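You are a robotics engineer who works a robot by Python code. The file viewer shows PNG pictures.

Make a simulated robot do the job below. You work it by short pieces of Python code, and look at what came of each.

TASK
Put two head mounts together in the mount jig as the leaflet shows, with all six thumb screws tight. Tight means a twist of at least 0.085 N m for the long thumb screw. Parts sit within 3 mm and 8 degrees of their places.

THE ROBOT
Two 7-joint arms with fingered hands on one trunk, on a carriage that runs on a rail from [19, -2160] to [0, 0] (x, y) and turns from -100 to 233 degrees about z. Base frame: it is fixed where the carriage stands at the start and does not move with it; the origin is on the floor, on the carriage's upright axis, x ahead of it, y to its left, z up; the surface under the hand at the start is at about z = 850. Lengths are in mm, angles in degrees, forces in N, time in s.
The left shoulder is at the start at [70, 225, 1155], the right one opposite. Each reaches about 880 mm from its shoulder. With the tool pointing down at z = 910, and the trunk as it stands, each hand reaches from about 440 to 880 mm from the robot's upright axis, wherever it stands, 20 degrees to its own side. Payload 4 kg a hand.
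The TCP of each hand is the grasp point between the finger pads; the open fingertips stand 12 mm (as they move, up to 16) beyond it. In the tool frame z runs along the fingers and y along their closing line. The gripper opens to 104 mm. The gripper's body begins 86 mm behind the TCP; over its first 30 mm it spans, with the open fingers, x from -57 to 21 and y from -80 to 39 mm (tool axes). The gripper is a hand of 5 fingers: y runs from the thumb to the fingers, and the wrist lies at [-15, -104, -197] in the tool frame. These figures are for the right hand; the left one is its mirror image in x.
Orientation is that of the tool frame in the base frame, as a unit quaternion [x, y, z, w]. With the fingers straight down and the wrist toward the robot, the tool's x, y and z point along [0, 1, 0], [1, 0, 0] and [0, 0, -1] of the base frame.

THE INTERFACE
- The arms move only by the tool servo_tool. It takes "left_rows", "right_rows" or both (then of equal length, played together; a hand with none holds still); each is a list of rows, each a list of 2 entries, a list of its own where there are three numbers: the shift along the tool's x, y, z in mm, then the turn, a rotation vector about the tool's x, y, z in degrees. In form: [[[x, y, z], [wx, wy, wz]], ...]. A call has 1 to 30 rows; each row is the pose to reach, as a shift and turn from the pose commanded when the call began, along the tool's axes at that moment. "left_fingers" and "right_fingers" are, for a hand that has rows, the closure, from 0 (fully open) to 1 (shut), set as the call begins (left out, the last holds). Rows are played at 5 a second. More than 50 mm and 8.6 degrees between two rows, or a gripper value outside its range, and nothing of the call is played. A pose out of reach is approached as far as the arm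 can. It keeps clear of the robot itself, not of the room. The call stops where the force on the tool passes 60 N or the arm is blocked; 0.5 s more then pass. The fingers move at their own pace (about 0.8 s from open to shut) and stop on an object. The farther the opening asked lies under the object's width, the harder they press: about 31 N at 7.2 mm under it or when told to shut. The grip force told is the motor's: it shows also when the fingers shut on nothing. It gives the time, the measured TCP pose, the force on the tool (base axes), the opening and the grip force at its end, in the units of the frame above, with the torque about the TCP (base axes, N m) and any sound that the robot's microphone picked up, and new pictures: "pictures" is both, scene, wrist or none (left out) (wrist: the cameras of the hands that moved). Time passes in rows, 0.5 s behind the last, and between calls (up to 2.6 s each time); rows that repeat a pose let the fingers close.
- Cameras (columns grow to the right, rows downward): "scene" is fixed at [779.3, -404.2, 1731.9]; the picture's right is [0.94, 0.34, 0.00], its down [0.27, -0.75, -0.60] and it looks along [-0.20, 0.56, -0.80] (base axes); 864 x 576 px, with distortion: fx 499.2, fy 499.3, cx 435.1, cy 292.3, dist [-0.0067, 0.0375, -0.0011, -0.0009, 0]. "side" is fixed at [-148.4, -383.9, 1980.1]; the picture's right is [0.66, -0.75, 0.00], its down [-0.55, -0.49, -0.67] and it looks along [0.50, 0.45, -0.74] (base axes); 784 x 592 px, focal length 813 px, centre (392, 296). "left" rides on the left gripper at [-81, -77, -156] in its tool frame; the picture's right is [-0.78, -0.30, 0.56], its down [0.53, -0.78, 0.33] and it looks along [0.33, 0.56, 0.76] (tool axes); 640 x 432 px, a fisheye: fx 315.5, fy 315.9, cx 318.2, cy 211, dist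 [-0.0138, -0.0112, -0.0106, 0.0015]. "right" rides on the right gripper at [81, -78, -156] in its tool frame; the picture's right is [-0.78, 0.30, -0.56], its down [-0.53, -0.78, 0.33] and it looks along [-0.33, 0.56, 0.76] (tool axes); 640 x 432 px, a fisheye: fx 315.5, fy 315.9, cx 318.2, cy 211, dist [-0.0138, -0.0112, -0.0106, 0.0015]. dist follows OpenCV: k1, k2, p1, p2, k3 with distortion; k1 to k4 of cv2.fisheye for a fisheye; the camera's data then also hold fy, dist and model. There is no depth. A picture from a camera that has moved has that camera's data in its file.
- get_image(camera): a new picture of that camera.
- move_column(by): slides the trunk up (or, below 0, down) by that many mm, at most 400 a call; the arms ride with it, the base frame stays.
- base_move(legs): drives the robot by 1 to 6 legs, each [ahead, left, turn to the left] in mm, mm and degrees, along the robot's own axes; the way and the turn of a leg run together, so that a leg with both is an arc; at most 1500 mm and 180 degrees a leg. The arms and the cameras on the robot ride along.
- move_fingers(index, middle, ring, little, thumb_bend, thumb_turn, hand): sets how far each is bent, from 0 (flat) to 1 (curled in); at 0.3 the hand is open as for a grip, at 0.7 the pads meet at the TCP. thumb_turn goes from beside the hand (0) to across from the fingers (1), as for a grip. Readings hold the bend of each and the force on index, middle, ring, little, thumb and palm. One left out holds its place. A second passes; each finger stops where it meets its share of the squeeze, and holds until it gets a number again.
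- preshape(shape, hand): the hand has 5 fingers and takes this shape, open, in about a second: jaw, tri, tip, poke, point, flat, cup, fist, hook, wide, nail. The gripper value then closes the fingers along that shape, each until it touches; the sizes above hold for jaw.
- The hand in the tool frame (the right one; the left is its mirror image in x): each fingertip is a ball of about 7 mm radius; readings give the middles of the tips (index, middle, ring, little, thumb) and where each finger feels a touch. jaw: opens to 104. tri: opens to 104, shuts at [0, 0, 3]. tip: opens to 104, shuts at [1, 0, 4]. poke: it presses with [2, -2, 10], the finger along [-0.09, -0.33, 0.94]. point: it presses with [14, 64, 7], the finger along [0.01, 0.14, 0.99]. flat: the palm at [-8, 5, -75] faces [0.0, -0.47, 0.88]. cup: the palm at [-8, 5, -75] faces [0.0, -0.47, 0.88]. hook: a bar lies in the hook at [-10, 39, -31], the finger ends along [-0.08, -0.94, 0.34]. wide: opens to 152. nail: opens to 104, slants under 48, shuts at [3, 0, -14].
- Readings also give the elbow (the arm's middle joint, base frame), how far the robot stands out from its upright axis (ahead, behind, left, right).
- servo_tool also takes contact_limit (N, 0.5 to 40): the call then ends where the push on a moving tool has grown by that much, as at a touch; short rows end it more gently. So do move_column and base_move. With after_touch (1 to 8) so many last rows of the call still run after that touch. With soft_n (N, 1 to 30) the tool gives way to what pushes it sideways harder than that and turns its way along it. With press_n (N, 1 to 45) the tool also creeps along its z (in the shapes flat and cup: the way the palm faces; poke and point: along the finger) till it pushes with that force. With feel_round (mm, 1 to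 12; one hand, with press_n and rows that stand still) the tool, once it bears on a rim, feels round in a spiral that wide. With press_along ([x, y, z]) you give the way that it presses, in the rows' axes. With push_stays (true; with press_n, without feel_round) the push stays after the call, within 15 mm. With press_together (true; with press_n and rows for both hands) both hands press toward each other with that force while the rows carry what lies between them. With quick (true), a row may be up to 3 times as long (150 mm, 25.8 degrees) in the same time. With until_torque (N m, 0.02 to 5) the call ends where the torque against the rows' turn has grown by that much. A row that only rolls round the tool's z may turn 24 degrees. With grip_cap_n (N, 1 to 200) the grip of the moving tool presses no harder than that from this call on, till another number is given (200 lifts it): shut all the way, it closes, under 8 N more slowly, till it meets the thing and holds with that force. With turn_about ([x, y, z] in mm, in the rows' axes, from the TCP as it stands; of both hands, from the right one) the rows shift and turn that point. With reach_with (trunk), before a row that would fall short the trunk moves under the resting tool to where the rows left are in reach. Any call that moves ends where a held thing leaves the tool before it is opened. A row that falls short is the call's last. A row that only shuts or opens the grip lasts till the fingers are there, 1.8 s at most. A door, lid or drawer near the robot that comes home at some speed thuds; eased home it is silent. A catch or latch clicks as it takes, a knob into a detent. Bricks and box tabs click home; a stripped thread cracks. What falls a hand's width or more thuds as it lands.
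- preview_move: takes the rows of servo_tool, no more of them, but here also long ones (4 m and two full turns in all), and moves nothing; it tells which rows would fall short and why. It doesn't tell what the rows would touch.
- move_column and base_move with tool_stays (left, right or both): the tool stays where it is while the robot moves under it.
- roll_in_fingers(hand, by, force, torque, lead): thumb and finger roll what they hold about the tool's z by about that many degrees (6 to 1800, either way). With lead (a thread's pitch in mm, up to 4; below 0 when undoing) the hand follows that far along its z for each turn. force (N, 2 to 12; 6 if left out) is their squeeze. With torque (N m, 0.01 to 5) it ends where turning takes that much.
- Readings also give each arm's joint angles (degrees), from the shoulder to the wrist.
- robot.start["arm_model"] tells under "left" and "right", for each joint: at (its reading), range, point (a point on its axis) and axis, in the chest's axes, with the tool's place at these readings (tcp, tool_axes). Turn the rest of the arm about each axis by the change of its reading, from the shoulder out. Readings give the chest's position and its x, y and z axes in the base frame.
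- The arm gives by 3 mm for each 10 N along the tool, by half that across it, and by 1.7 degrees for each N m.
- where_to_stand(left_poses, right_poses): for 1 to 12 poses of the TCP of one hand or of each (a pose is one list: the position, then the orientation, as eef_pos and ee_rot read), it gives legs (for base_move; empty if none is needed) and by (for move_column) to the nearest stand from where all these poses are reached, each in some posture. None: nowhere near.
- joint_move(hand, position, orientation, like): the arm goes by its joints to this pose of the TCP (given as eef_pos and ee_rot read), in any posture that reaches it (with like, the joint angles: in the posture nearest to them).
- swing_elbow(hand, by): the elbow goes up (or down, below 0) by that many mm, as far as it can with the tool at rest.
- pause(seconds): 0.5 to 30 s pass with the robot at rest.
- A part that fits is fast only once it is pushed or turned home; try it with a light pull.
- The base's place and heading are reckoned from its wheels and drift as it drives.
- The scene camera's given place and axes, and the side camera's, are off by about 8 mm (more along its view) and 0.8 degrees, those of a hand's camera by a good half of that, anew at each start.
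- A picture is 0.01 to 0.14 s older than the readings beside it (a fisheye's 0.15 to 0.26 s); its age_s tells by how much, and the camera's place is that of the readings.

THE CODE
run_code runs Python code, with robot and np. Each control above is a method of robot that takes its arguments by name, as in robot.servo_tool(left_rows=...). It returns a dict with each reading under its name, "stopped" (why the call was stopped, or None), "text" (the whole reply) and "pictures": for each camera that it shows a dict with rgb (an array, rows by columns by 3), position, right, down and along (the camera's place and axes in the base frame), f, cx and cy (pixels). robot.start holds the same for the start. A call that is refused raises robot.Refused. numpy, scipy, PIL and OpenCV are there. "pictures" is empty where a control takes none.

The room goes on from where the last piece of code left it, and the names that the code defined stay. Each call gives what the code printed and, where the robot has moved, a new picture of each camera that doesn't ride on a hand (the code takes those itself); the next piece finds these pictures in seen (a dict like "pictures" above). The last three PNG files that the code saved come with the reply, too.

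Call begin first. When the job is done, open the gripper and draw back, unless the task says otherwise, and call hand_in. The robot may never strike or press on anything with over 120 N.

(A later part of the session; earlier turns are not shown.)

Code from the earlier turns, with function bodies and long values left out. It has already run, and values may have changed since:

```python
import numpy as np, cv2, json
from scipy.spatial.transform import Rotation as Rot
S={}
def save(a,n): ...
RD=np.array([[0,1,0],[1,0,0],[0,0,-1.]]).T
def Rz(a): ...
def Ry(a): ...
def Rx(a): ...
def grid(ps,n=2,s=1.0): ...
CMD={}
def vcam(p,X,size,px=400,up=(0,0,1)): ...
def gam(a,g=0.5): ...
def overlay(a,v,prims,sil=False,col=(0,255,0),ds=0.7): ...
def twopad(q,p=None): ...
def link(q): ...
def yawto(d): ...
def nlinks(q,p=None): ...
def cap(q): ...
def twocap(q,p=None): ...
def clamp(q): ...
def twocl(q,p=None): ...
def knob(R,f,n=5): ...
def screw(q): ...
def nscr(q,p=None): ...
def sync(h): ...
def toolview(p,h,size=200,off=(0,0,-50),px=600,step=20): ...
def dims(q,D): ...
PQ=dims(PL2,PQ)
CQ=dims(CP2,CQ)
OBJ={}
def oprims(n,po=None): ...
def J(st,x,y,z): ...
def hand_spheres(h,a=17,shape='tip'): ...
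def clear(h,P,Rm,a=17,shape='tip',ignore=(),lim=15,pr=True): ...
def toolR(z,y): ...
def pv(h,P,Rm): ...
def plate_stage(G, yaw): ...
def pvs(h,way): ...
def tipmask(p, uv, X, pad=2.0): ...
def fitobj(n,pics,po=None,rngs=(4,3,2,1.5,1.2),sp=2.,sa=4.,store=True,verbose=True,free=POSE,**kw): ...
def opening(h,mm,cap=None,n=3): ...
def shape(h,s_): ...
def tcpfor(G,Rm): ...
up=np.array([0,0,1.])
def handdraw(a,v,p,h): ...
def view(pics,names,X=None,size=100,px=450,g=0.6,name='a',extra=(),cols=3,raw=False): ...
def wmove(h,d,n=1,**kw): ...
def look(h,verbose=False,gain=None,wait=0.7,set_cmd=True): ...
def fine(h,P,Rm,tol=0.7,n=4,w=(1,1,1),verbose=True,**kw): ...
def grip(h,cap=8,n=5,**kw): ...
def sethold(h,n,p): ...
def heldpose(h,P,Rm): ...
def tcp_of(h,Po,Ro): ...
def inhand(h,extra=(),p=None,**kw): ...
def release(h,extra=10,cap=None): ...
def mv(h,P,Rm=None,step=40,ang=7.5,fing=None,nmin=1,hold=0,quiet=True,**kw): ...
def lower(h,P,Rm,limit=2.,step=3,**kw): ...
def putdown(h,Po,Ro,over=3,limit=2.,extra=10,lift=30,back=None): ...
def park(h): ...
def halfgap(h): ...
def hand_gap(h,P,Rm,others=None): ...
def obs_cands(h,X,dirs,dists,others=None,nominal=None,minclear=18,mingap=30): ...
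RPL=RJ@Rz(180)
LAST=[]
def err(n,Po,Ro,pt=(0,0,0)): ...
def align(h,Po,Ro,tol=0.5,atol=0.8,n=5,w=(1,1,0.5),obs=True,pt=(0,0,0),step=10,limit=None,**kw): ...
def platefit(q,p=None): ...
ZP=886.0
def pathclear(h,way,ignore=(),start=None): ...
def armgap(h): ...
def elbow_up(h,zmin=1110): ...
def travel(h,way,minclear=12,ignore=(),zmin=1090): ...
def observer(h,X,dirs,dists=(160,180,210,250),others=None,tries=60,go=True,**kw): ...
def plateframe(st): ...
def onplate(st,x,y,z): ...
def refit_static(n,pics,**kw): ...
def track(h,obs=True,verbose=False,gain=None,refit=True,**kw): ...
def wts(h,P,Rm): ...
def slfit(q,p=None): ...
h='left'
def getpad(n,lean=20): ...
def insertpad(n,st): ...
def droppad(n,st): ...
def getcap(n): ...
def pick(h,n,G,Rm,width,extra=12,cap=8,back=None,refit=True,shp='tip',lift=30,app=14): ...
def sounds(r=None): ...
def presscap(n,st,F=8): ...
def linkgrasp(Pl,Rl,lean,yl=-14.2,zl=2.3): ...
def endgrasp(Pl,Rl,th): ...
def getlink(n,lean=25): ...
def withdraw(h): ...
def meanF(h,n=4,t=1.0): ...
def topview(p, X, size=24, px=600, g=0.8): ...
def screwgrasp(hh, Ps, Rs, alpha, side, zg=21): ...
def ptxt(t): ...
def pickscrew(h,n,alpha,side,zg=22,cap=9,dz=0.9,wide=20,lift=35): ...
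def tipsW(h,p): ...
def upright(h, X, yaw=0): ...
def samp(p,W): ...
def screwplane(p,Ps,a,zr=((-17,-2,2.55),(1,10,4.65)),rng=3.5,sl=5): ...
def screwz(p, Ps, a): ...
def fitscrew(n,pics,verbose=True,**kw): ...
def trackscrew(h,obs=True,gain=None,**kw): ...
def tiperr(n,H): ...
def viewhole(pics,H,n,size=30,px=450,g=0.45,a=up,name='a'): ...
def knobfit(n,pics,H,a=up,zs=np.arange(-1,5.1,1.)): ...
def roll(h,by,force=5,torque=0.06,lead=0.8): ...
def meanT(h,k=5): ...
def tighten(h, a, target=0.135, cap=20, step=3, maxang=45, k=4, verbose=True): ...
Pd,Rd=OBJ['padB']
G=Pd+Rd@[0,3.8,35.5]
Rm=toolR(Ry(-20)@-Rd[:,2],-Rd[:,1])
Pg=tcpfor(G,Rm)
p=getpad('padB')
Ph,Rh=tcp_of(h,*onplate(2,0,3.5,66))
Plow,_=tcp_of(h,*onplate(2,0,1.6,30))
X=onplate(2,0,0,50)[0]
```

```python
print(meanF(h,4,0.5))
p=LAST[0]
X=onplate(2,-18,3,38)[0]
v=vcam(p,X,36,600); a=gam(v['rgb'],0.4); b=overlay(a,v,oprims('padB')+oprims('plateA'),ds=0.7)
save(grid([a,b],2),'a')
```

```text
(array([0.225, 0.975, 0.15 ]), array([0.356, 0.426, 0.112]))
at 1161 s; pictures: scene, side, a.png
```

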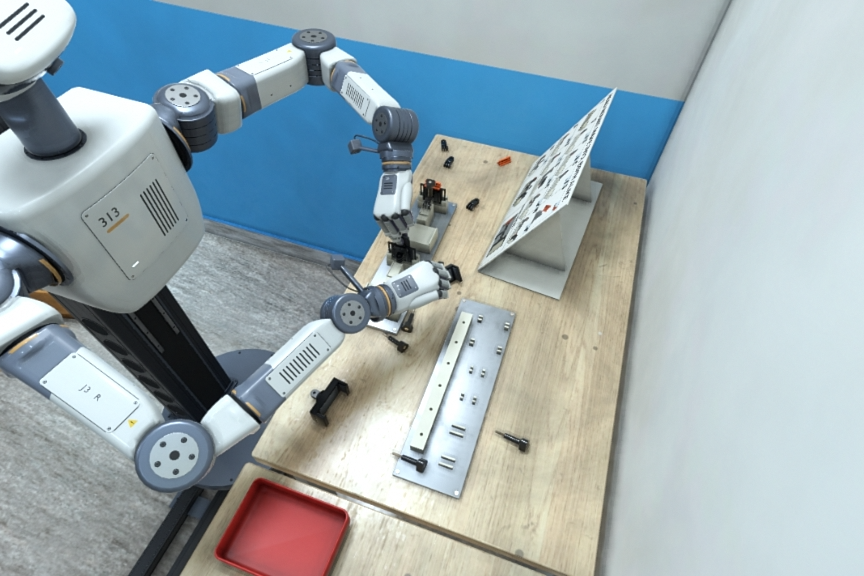

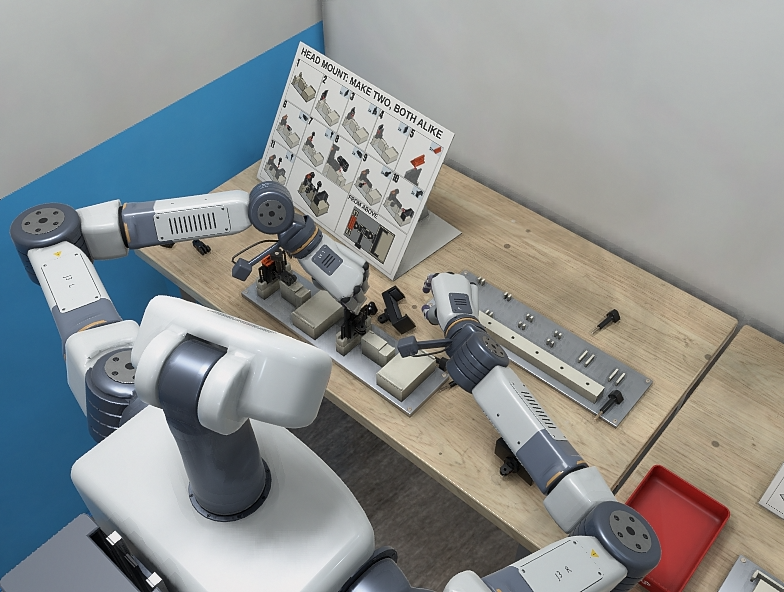

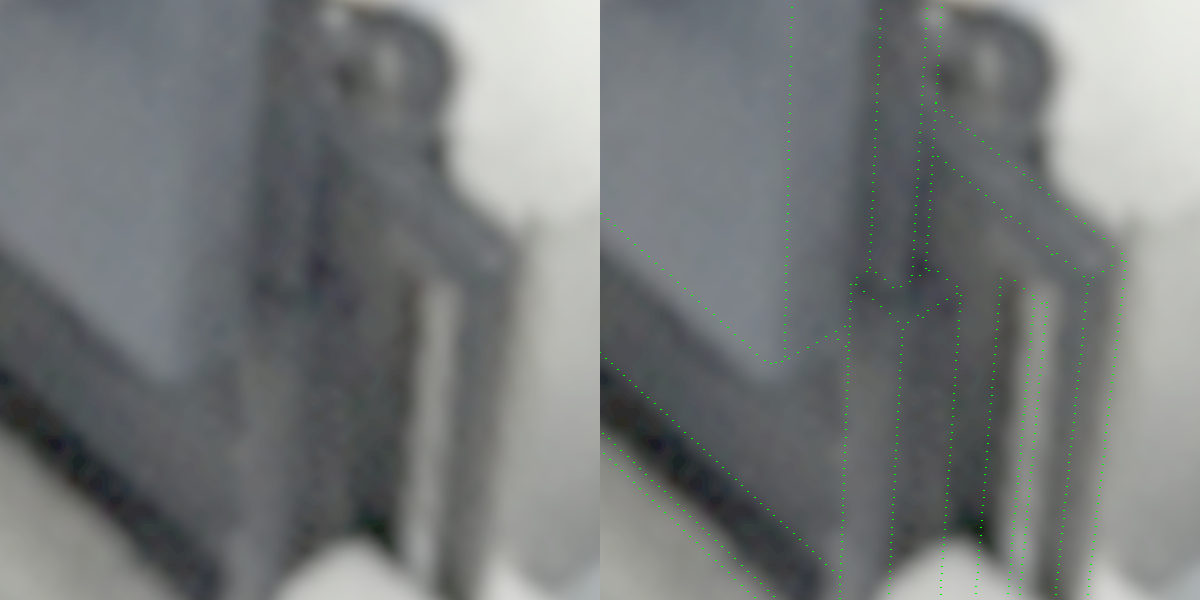

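```python
droppad('padB',2); print(sounds())
```

```text
fit plateA n 599 med 0.28 d [ 0.04  0.42 -0.04] da [-0.4  0.   0.7] sd [0.05 0.07 0.07 0.17 0.16 0.18]
(array([ 0.256,  0.538, -0.403]), array([ 2.101, -0.131,  0.12 ]))
[]
at 1166 s; pictures: scene, side, a.png
```

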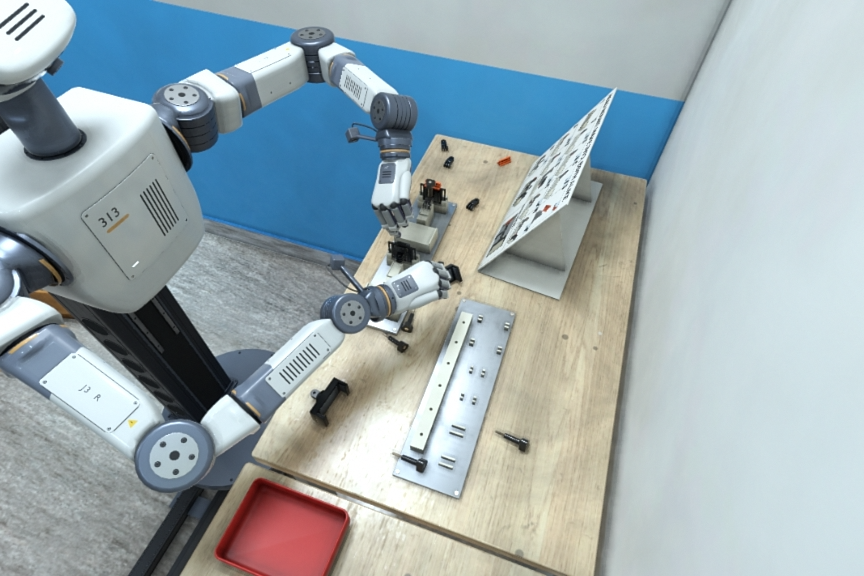

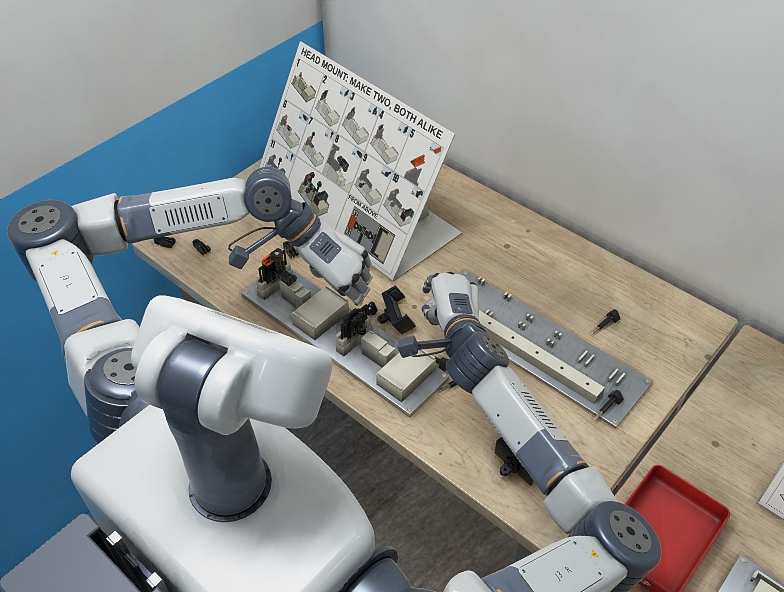

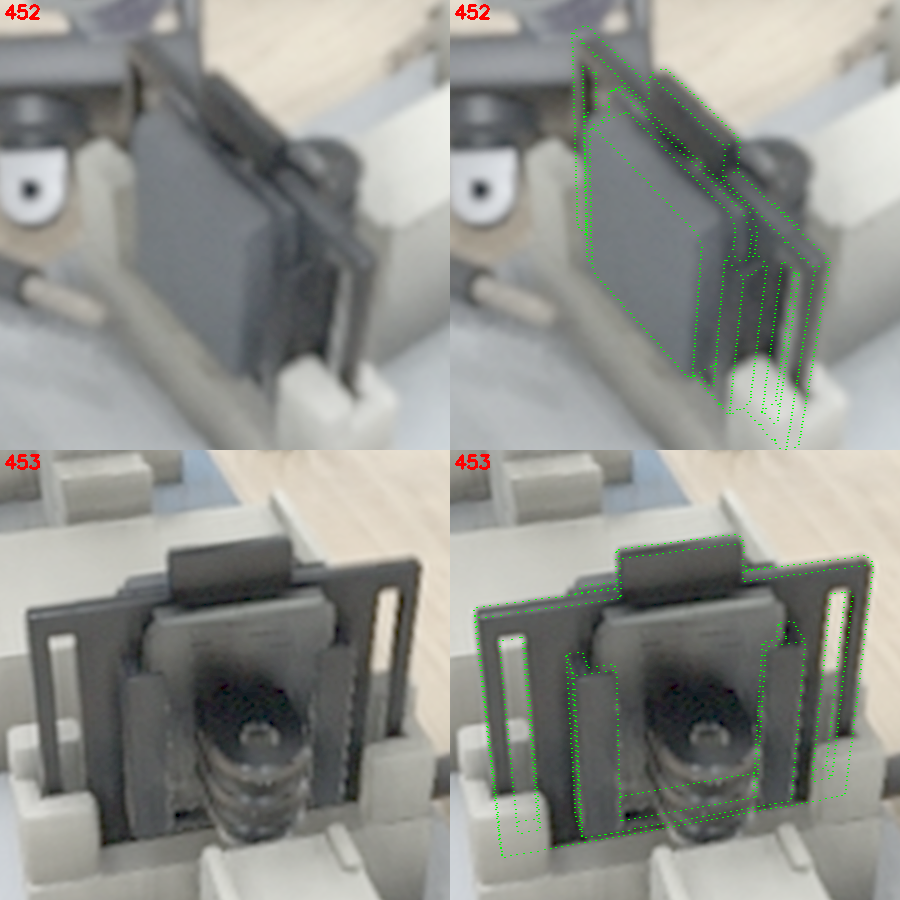

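```python
withdraw('right'); wmove(h,[0,0,50]); mv(h,[500,400,1060],RD); look(h,gain=1)
p=getcap('capA'); view([p],['capA'],size=70,px=500,cols=2,g=0.7,raw=True)
```

```text
[599.414 711.805 859.   ] [0.625 0.781 0.   ]
  at [599. 712. 922.] elbow [221.5, 527.0, 1133.6] clear (99,) arm (116, 'screw3')
  clear [(1.2, 'table', 'indextip')]
  fine 1 e [-0.29  0.16 -0.31] ea [0.29 0.14 0.  ] nm 335
  fit capA n 294 med 0.22 d [-0.85  0.01 -0.  ] da [0.  0.  0.4] sd [0.07 0.09 0.29]
  at grasp e [-0.34  0.23 -0.81]
  grip open 32.2 force 7.9 ff [9.0, 0.0, 0.0, 0.0, 7.8, 0.0] F [0.3, 0.0, 0.4] tips [ 0.1 22.9  4.3] [ -0.6 -24.7   2.9] None
  fit capA n 133 med 0.11 d [-0.83 -0.15 -0.26] da [-4.6 -1.6  1.7] sd [0.17 0.47 0.69 1.08 0.98 0.72]
  open 31.1 [7.2, 0.1, 0.0, 0.0, 7.2, 0.0]
at 1194 s; pictures: scene, side, a.png
```

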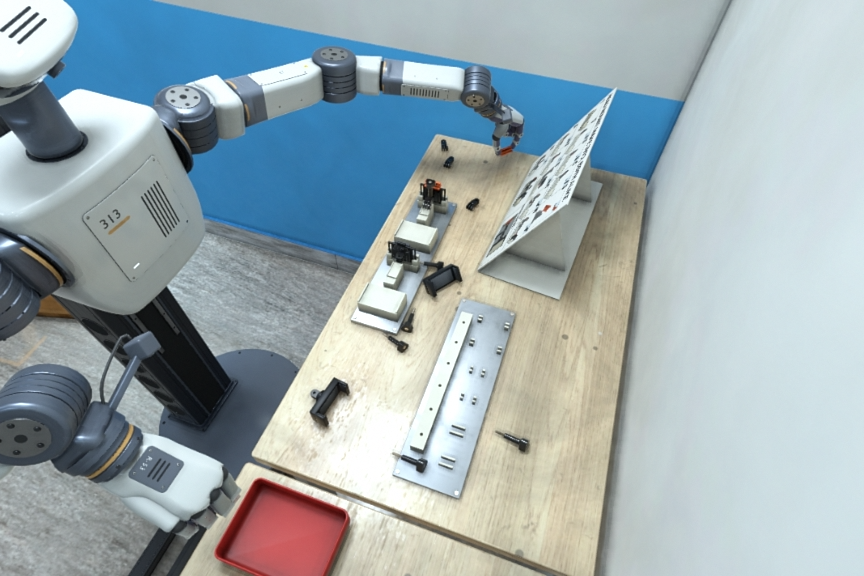

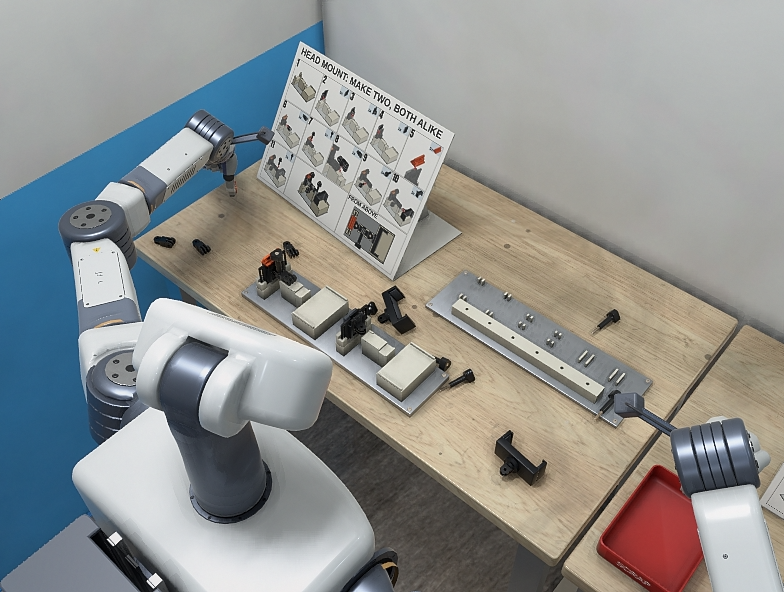

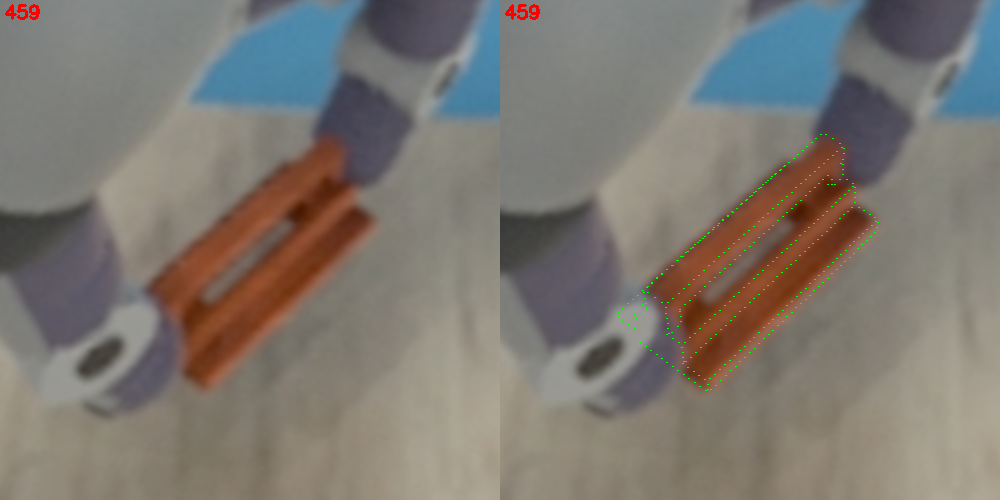

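```python
Ph,Rh=tcp_of(h,*onplate(2,0,0,71)); Plow,_=tcp_of(h,*onplate(2,0,0,48))
travel(h,[(np.array([570,690,1030.]),CMD[h][1]),(np.array([500,500,1050.]),Rh),(Ph*[1,1,0]+[0,0,1040],Rh),(Ph+[0,0,5],Rh)],ignore=['capA']); look(h,gain=1)
X=onplate(2,0,0,55)[0]
way=observer('right',X,[[0.9,-0.45,0.3],[0.75,-0.6,0.3],[0.6,-0.8,0.3]],dists=(180,210,250,290),others=[CMD[h],(Plow,Rh)],tries=150)
if way is None: way=observer('right',X,[[-0.35,-1,0.45],[-0.25,-1,0.6]],dists=(180,210,250),others=[CMD[h],(Plow,Rh)],tries=100)
track(h,verbose=True,rngs=(3,2,1.5,1.2),sa=4); refit_static('plateA',LAST); print(err('plateA',J(2,0,0,ZP),RPL),err('capA',*onplate(2,0,0,71)))
view(LAST,['capA','plateA'],size=90,px=500,cols=2,g=0.5,raw=True,X=X)
```

```text
at [483. 257. 974.] elbow [214.3, 534.1, 1139.5] clear (20.0, 'plateA', 'thumbtip') arm (142, 'screw3')
  observer right try 2 dist 250 P [496.  94. 943.] z [-0.9   0.44 -0.04] y [-0.03 -0.14 -0.99] gap 139
  elbow [398.1, -150.5, 1104.9] (104, 'jig')
  fit capA n 239 med 0.20 d [-0.55  0.07  0.6 ] da [ 1.6 -1.8 -3.4] sd [0.26 0.11 0.1  0.62 0.52 0.56]
  fit plateA n 477 med 0.29 d [ 0.11 -0.21  0.37] da [ 0.3 -0.2 -0.4] sd [0.08 0.08 0.1  0.22 0.24 0.17]
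(array([ 0.459,  0.452, -0.022]), array([ 2.364, -0.31 , -0.265])) (array([3.01 , 1.843, 5.149]), array([ 1.32 , -1.859, -2.907]))
at 1208 s; pictures: scene, side, a.png
```

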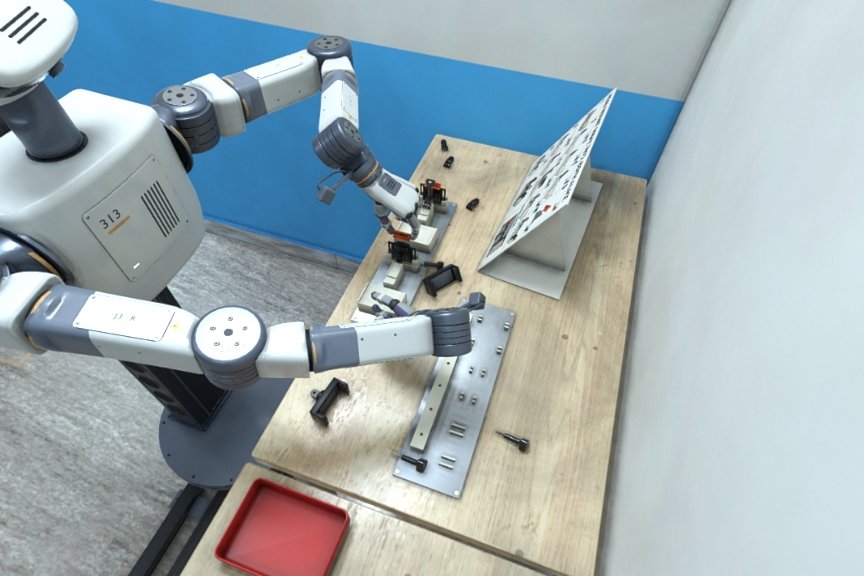

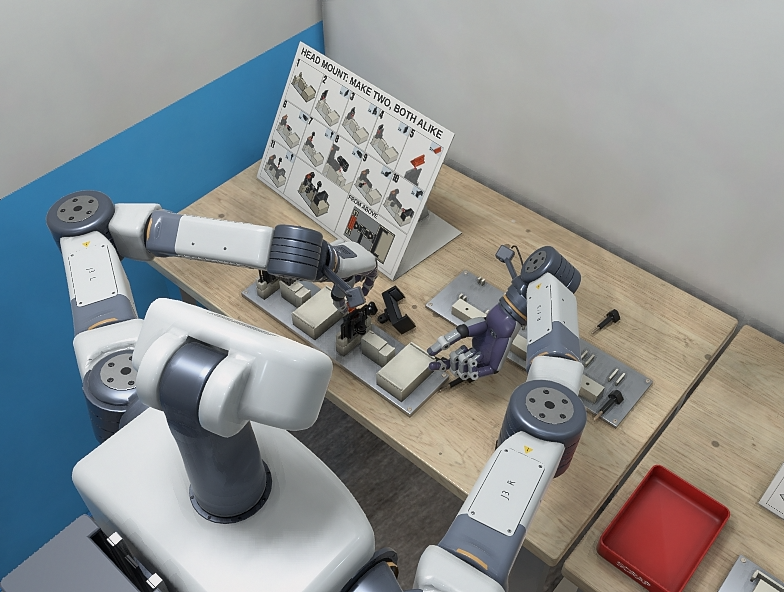

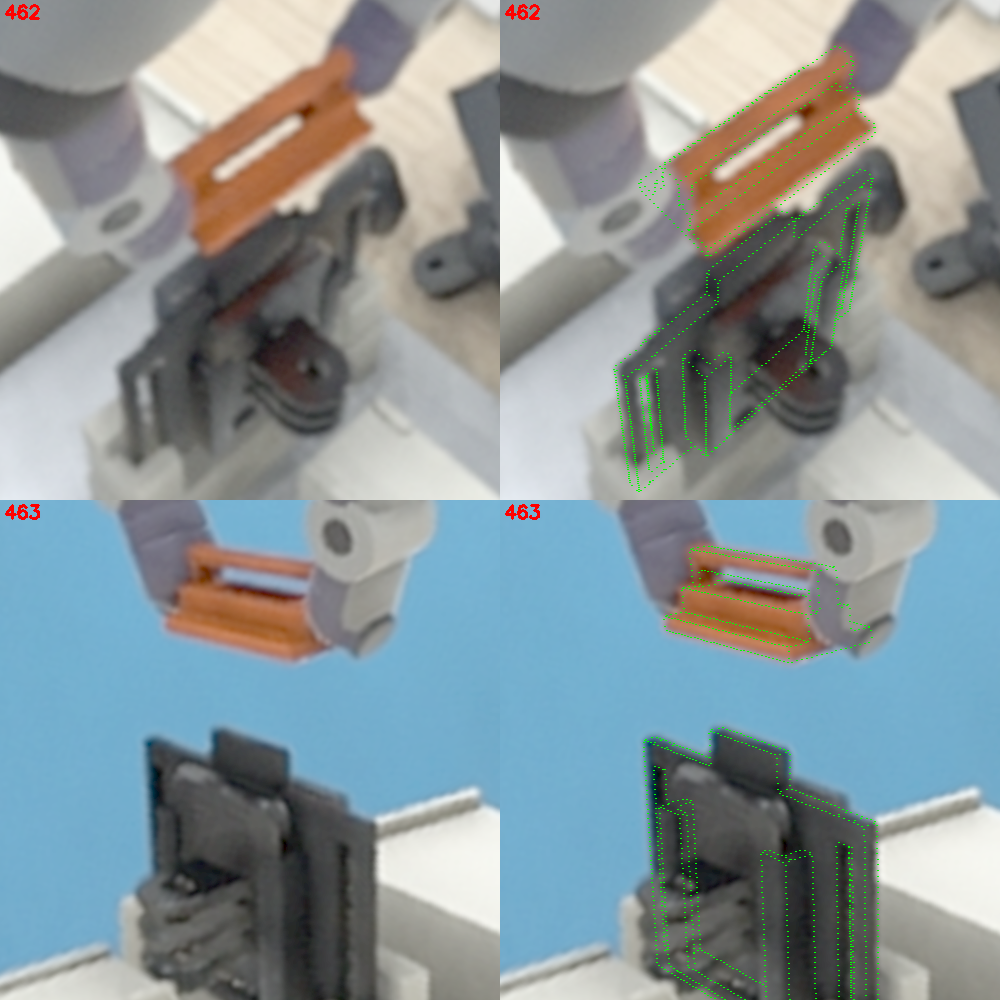

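```python
align(h,*onplate(2,0,0,64),tol=0.8,n=2)
align(h,*onplate(2,0,0,59),tol=0.4,n=4,step=3,refit=False,obs=False,limit=2)
track(h,verbose=True); print(err('capA',*onplate(2,0,0,59)))
ok=align(h,*onplate(2,0,0,53),n=1,step=1.0,refit=False,limit=2.5)
view(LAST,['capA','plateA'],size=70,px=500,cols=2,g=0.5,raw=True,X=onplate(2,0,0,52)[0])
```

```text
align 0 e [-1.53 -1.06  0.54] ea [-2.  -0.2  0.3] F [0.6, 1.4, -0.5]
  align 1 e [-0.03 -0.43 -0.81] ea [-0.4 -2.2 -0.7] F [-0.6, 0.4, -1.0]
  align 0 e [-0.36 -0.6   0.65] ea [0.1 0.  0.1] F [1.0, 0.8, 0.2]
  align 1 e [-0.37 -0.49  0.61] ea [0.1 0.  0.1] F [-0.2, -0.1, -0.1]
  align 2 e [-0.69  1.   -0.58] ea [0.1 0.1 0.1] F [-1.1, -0.3, 0.3]
  align 3 e [ 0.33 -0.22 -0.4 ] ea [ 0.1  0.1 -0.4] F [1.0, -0.9, 0.2]
  fit capA n 177 med 0.14 d [0.65 0.81 0.13] da [ 1.2  2.7 -0.5] sd [0.23 0.15 0.17 1.05 0.62 0.6 ]
(array([ 0.695,  0.837, -0.281]), array([ 1.302,  2.763, -0.918]))
  align 0 e [-0.07 -0.05  0.3 ] ea [-0.  -0.1  0.3] F [0.7, -0.5, 1.7]
at 1221 s; pictures: scene, side, a.png
```

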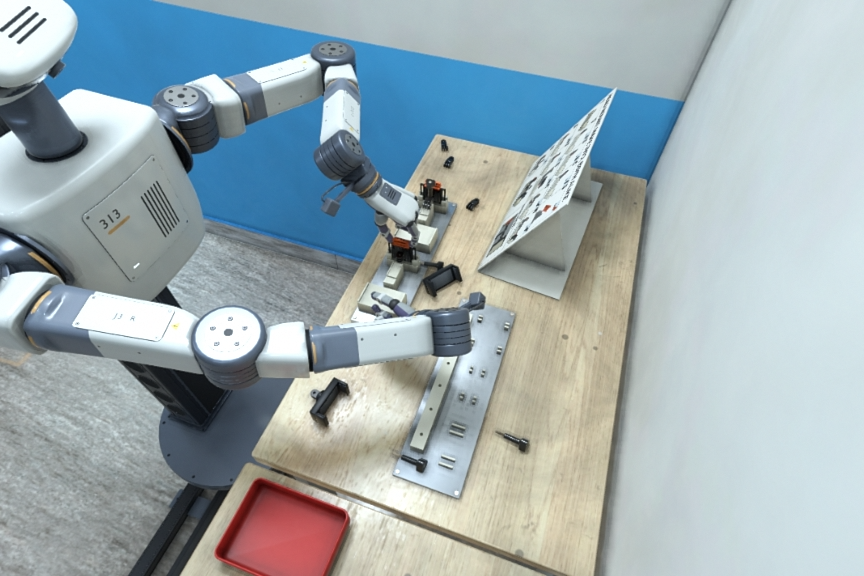

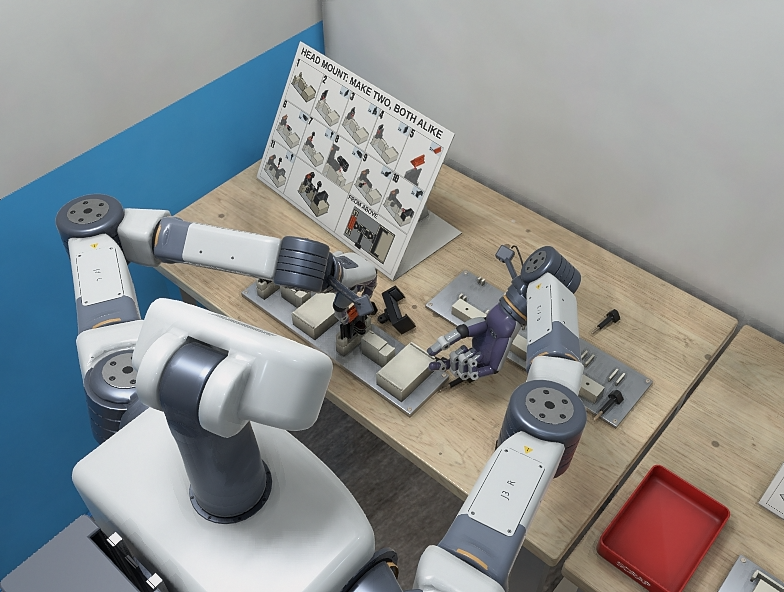

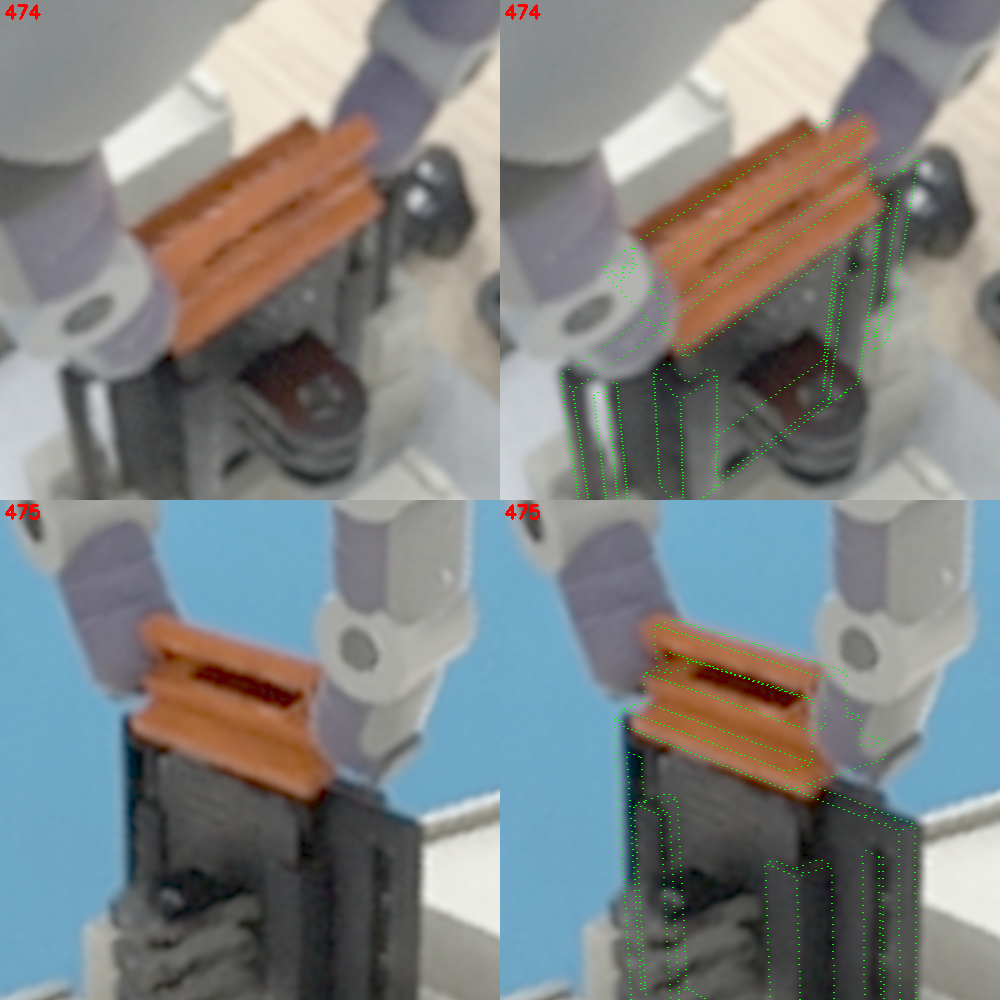

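```python
wmove(h,[0,0,14],4); p=look(h); pr_=look('right'); pr_['hands'][h]=p['hands'][h]; LAST[:]=[p,pr_]
refit_static('plateA',LAST); print(err('plateA',J(2,0,0,ZP),RPL))
P0,R0_=heldpose(h,p['Pt'],p['Rt']); best=None
for a in (0,10,20,30):
    c=P0+R0_@[0,0,9]; R1=R0_@Rx(a); po=fitobj('capA',LAST,po=(c-R1@[0,0,9],R1),store=False,sp=1,sa=6,rngs=(3,2,1.5,1.2)); print(np.round(Rot.from_matrix(R0_.T@po[1]).as_rotvec(degrees=True),1),np.round(po[0]-P0,1))
    if a==20: best=po
OBJ['capA']=best
view(LAST,['capA','plateA'],size=70,px=500,cols=2,g=0.5,raw=True,X=onplate(2,0,0,60)[0]); print(CQ,PQ)
```

```text
fit plateA n 451 med 0.25 d [0.08 0.1  0.01] da [0.2 0.6 0.2] sd [0.08 0.08 0.1  0.22 0.24 0.17]
(array([ 0.238,  0.633, -0.003]), array([ 2.519,  0.299, -0.099]))
  fit capA n 202 med 0.19 d [-0.01 -0.86  0.12] da [-0.6  0.4  2.5] sd [0.23 0.12 0.12 0.88 0.58 0.62]
[-0.6  0.5  2.5] [-0.1 -0.9  0.1]
  fit capA n 239 med 0.19 d [ 0.03 -1.2   0.08] da [-10.   -0.1   2.1] sd [0.24 0.12 0.12 0.63 0.54 0.63]
[0.  0.3 2.2] [-0.  -0.8  0.1]
  fit capA n 88 med 0.05 d [ 0.03 -0.33  0.36] da [-4.6 -1.8 -1.7] sd [0.32 0.61 0.36 4.39 0.78 1.87]
[15.4 -2.  -1.3] [0.3 2.2 0.8]
  fit capA n 87 med 0.06 d [ 0.07 -1.    0.58] da [-7.1 -2.2 -3. ] sd [0.37 0.67 0.34 3.75 0.78 1.86]
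[22.9 -3.  -2.2] [0.4 2.7 1.6]
{'l': 18.55888281643687, 'w': 8.644601365881257, 'h0': 2.5741907302373708, 'w1': 4.310368170467847, 'h1': 7.023457339370468, 'w2': 1.925956893230135, 'h2': 10.280500694450451, 'h3': 13.711125840299763} {'t': 1.45, 'w': 31.777046837341256, 'h': 49.550573650385, 'tw': 9.708289247191145, 'th': 56.5361263920077, 's0': 24.8601557791683, 's1': 28.729977826533506, 'sz0': 4.888113794603331, 'sz1': 44.97661106022572, 'Fr0': 16.927264513016908, 'Fr1': 21.622392354648344, 'Frt': 6.0, 'Fz0': 3.33897510398461, 'Fz1': 40.70064174386587, 'Fz2': 5.445645436663833, 'Kr0': 12, 'Kr1': 18.6, 'Krt': 7.5, 'Kz0': 7, 'Kz1': 40.8, 'Kz2': 9.4}
at 1224 s; pictures: scene, side, a.png
```

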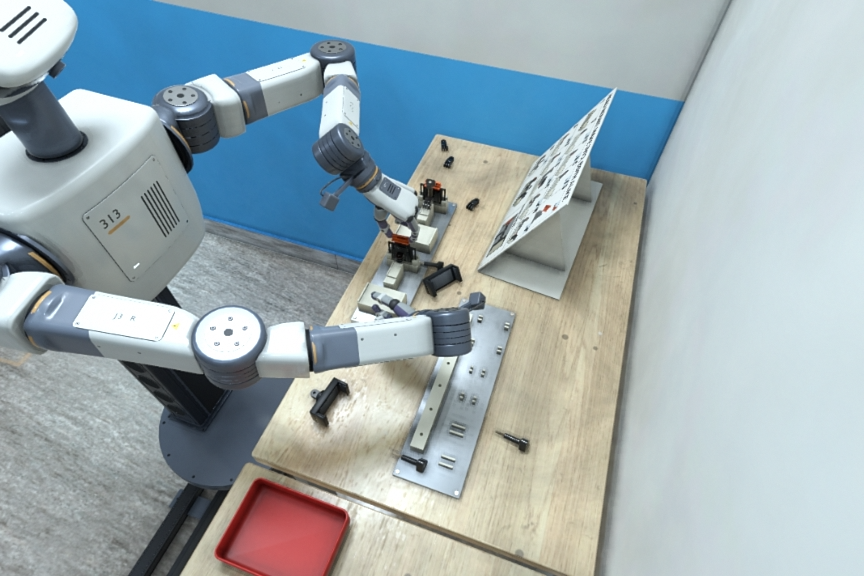

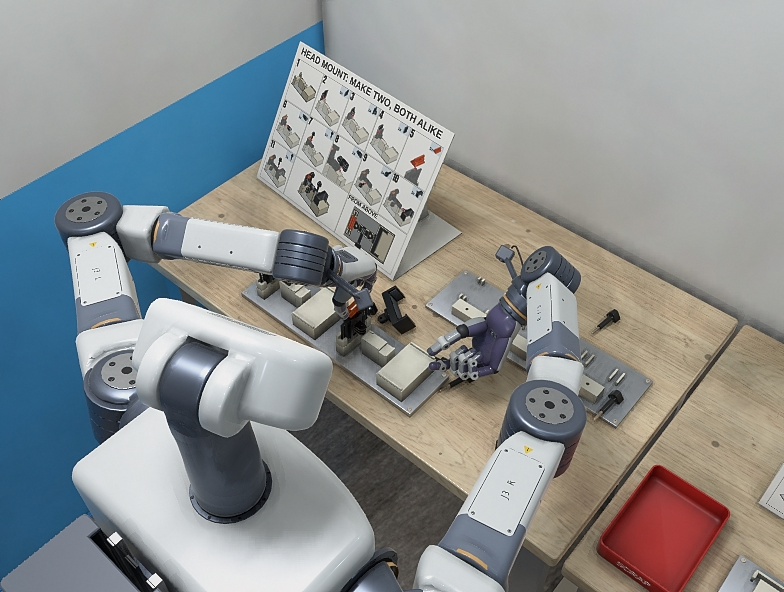

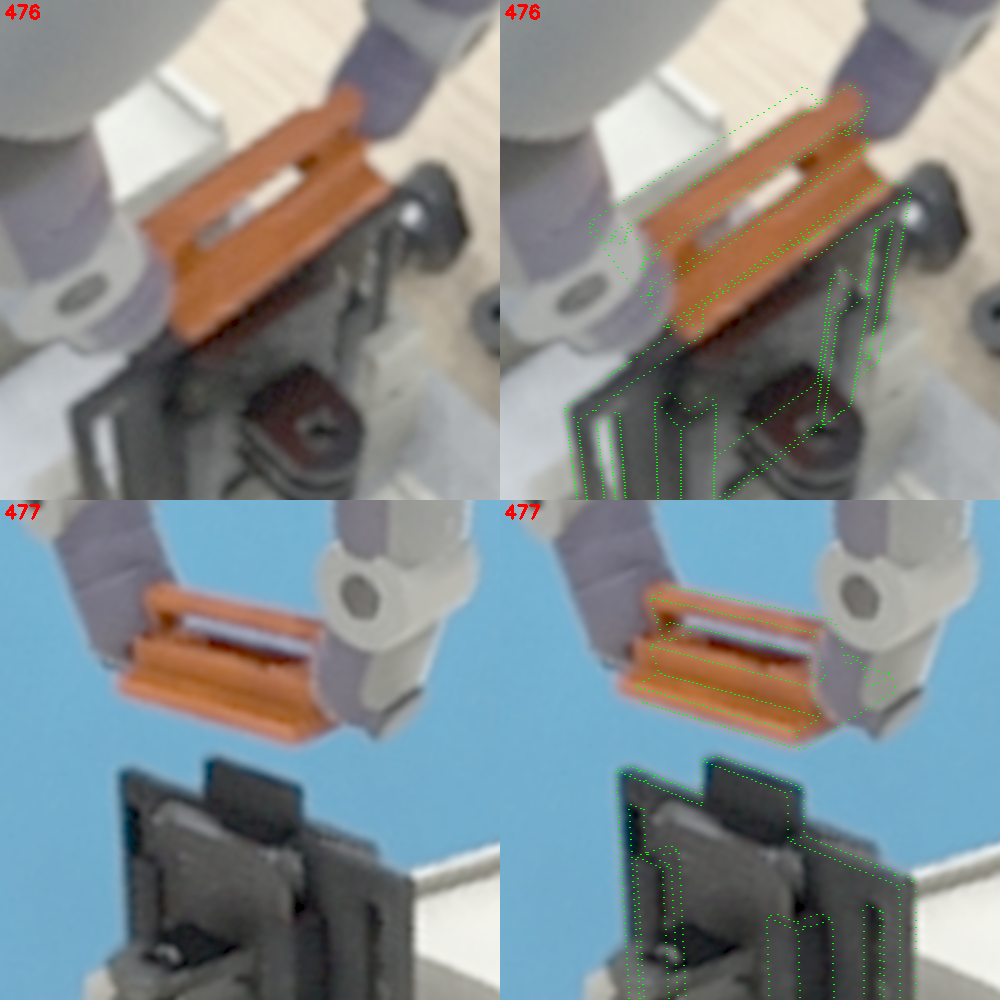

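```python
OBJ['capA']=(P0,R0_); c=P0+R0_@[0,0,9]; R1=R0_@Rx(10); fitobj('capA',LAST,po=(c-R1@[0,0,9],R1),sp=1,sa=6,rngs=(3,2,1.5,1.2)); fitobj('capA',LAST,sp=1,sa=3,rngs=(1.5,1.2)); sethold(h,'capA',p)
print(err('capA',*onplate(2,0,0,66)))
align(h,*onplate(2,0,0,63),tol=0.6,n=2,refit=False,obs=True); po=fitobj('capA',LAST,sp=1,sa=3,rngs=(2,1.5,1.2),store=False)
view(LAST,['capA','plateA'],size=60,px=500,cols=2,g=0.5,raw=True,X=onplate(2,0,0,60)[0])
```

```text
fit capA n 239 med 0.19 d [ 0.03 -1.2   0.08] da [-10.   -0.1   2.1] sd [0.24 0.12 0.12 0.63 0.54 0.63]
  fit capA n 238 med 0.20 d [-0.03 -0.03  0.03] da [-0.1  0.   0. ] sd [0.23 0.12 0.12 0.62 0.57 0.58]
(array([-0.605, -0.251,  0.624]), array([-0.24 , -0.408,  2.366]))
  align 0 e [ 1.1  -0.07 -0.54] ea [-0.3 -0.4 -0.1] F [0.1, 0.1, 0.2]
  align 1 e [-0.15 -0.21 -0.44] ea [ 0.   0.2 -0.1] F [-0.1, -0.4, -0.1]
  fit capA n 211 med 0.19 d [-0.69  0.34  0.28] da [ 0.1 -1.  -0.4] sd [0.24 0.14 0.15 0.7  0.64 0.63]
at 1227 s; pictures: scene, side, a.png
```

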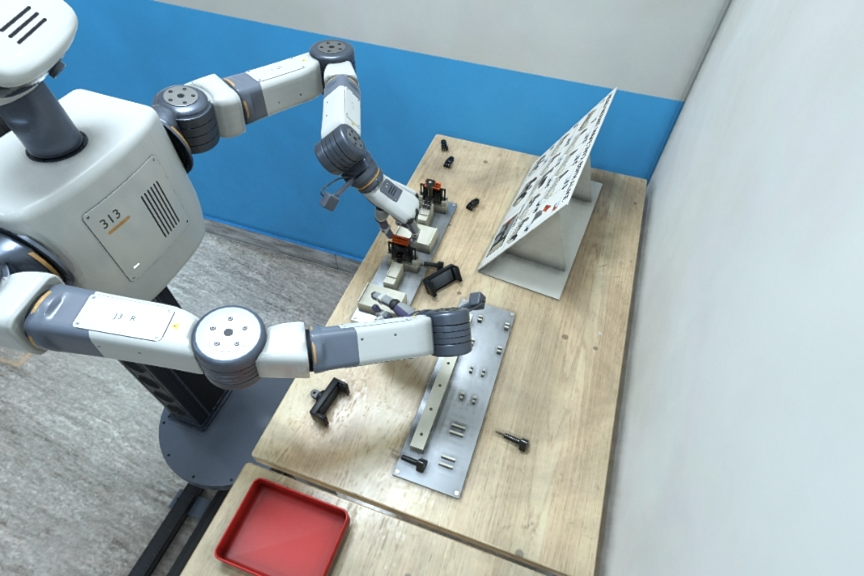

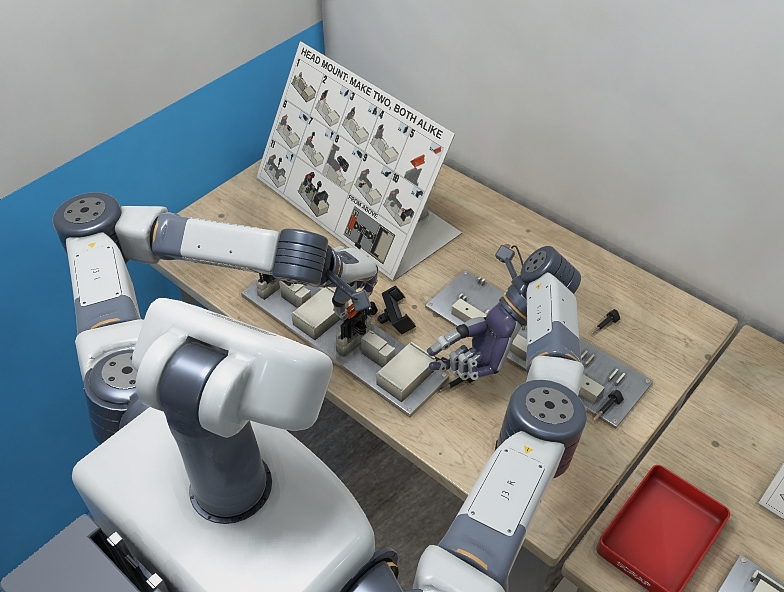

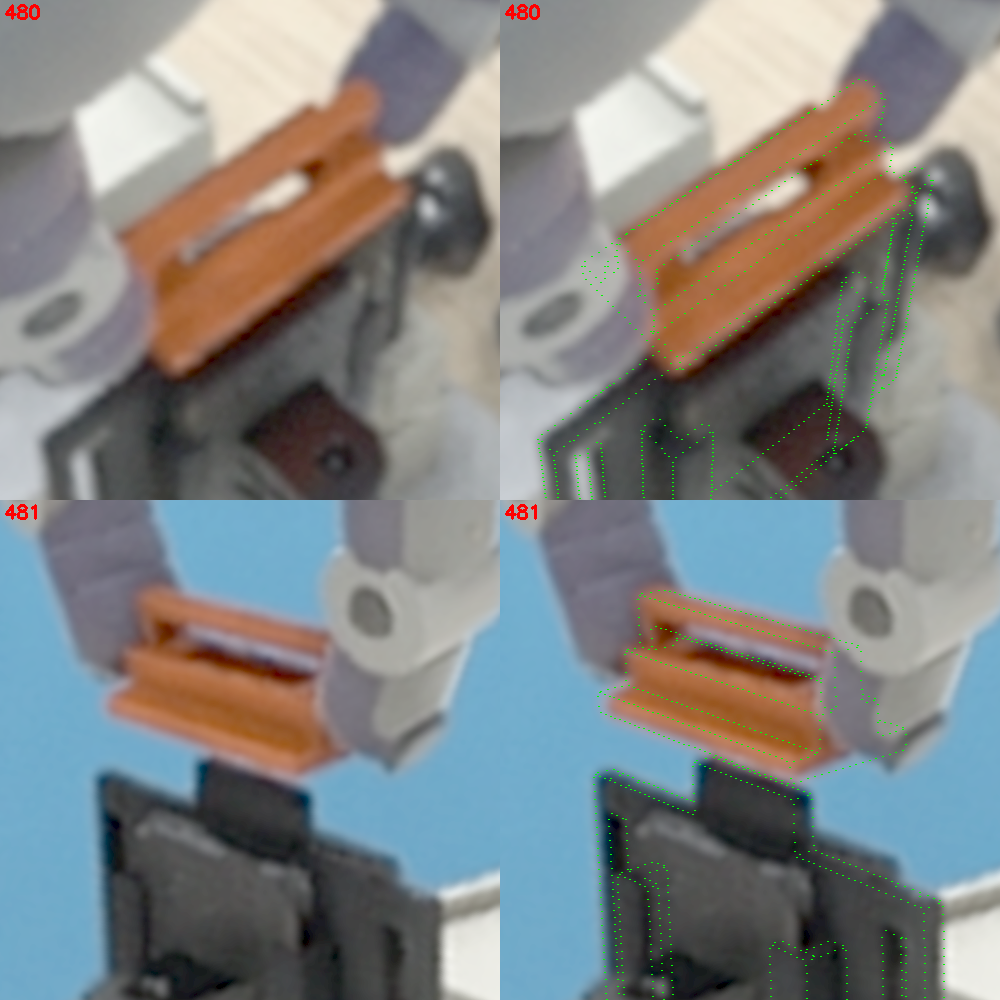

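```python
OBJ['capA']=((OBJ['capA'][0]+po[0])/2,OBJ['capA'][1]); sethold(h,'capA',LAST[0])
align(h,*onplate(2,0,0,58),tol=0.35,n=4,step=2,refit=False,obs=False,limit=2)
ok=align(h,*onplate(2,0,0,53),n=1,step=1.0,refit=False,limit=2.5)
view(LAST,['capA','plateA'],size=70,px=500,cols=2,g=0.5,raw=True,X=onplate(2,0,0,52)[0])
```

```text
align 0 e [-0.36 -0.22 -0.06] ea [ 0.   0.2 -0.1] F [-1.1, 0.3, 0.2]
  align 1 e [ 0.85  0.23 -0.08] ea [ 0.2 -0.2 -0.1] F [-0.6, -0.2, -0.2]
  align 2 e [-0.33 -0.29 -0.01] ea [0.1 0.2 0.4] F [-0.1, -0.1, 0.0]
  align 0 e [ 0.55 -0.13  0.44] ea [-0.1 -0.1  0.1] F [-0.3, 0.3, -0.4]
at 1234 s; pictures: scene, side, a.png
```

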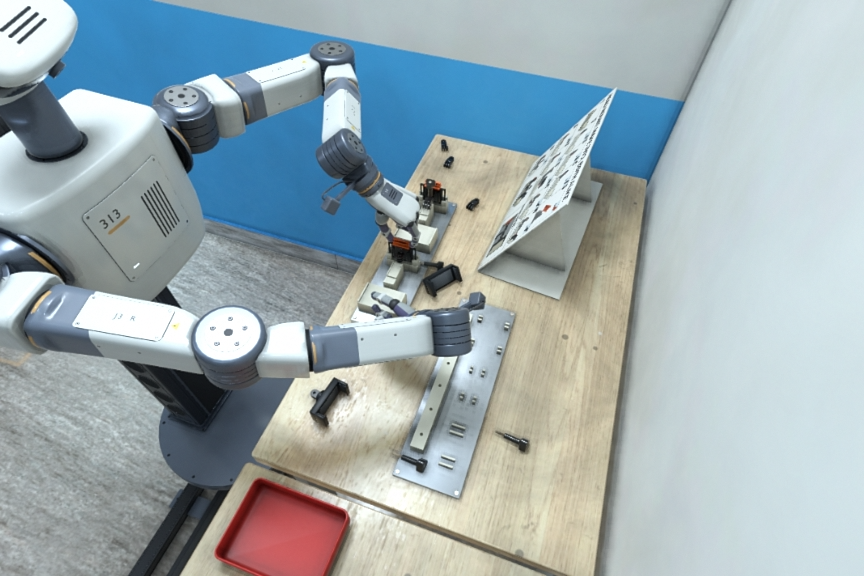

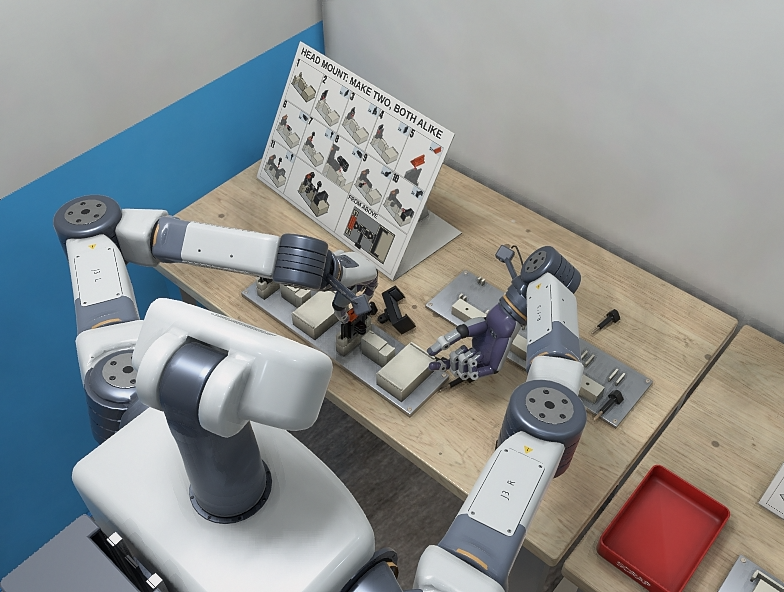

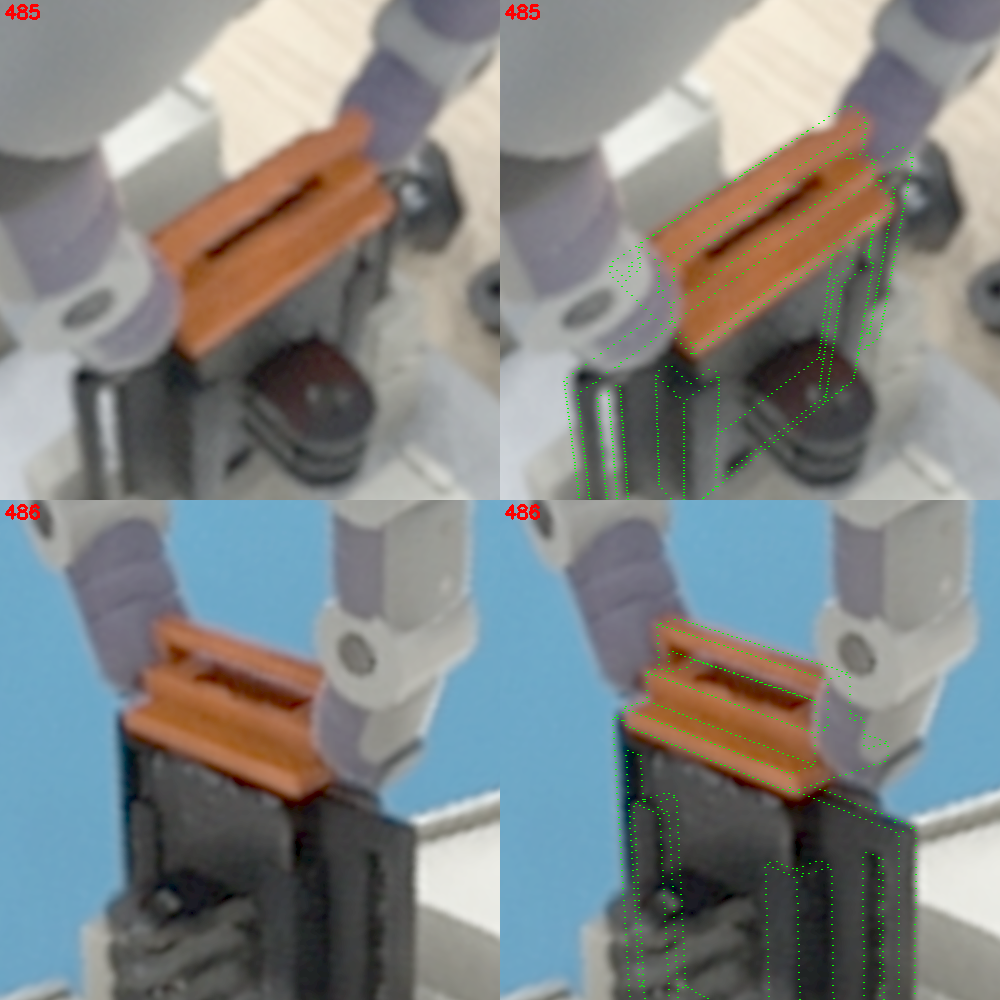

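```python
ok=align(h,*onplate(2,0,0,48),n=1,step=0.8,refit=False,limit=4); print(sounds())
view(LAST,['capA','plateA'],size=70,px=500,cols=2,g=0.5,raw=True,X=onplate(2,0,0,52)[0])
```

```text
[resync] err 3.0 mm 0.2 deg pos [483.6 257.3 948.4] F [0.1, 0.4, 1.4] T [-0.02, -0.03, 0.03] stopped in row 7 (left hand): the force on the tool changed by as much as was asked; the commanded p
  align 0 e [0.06 0.14 2.17] ea [-0.1 -0.1  0.1] F [1.0, 0.0, 0.6]
[]
at 1238 s; pictures: scene, side, a.png
```

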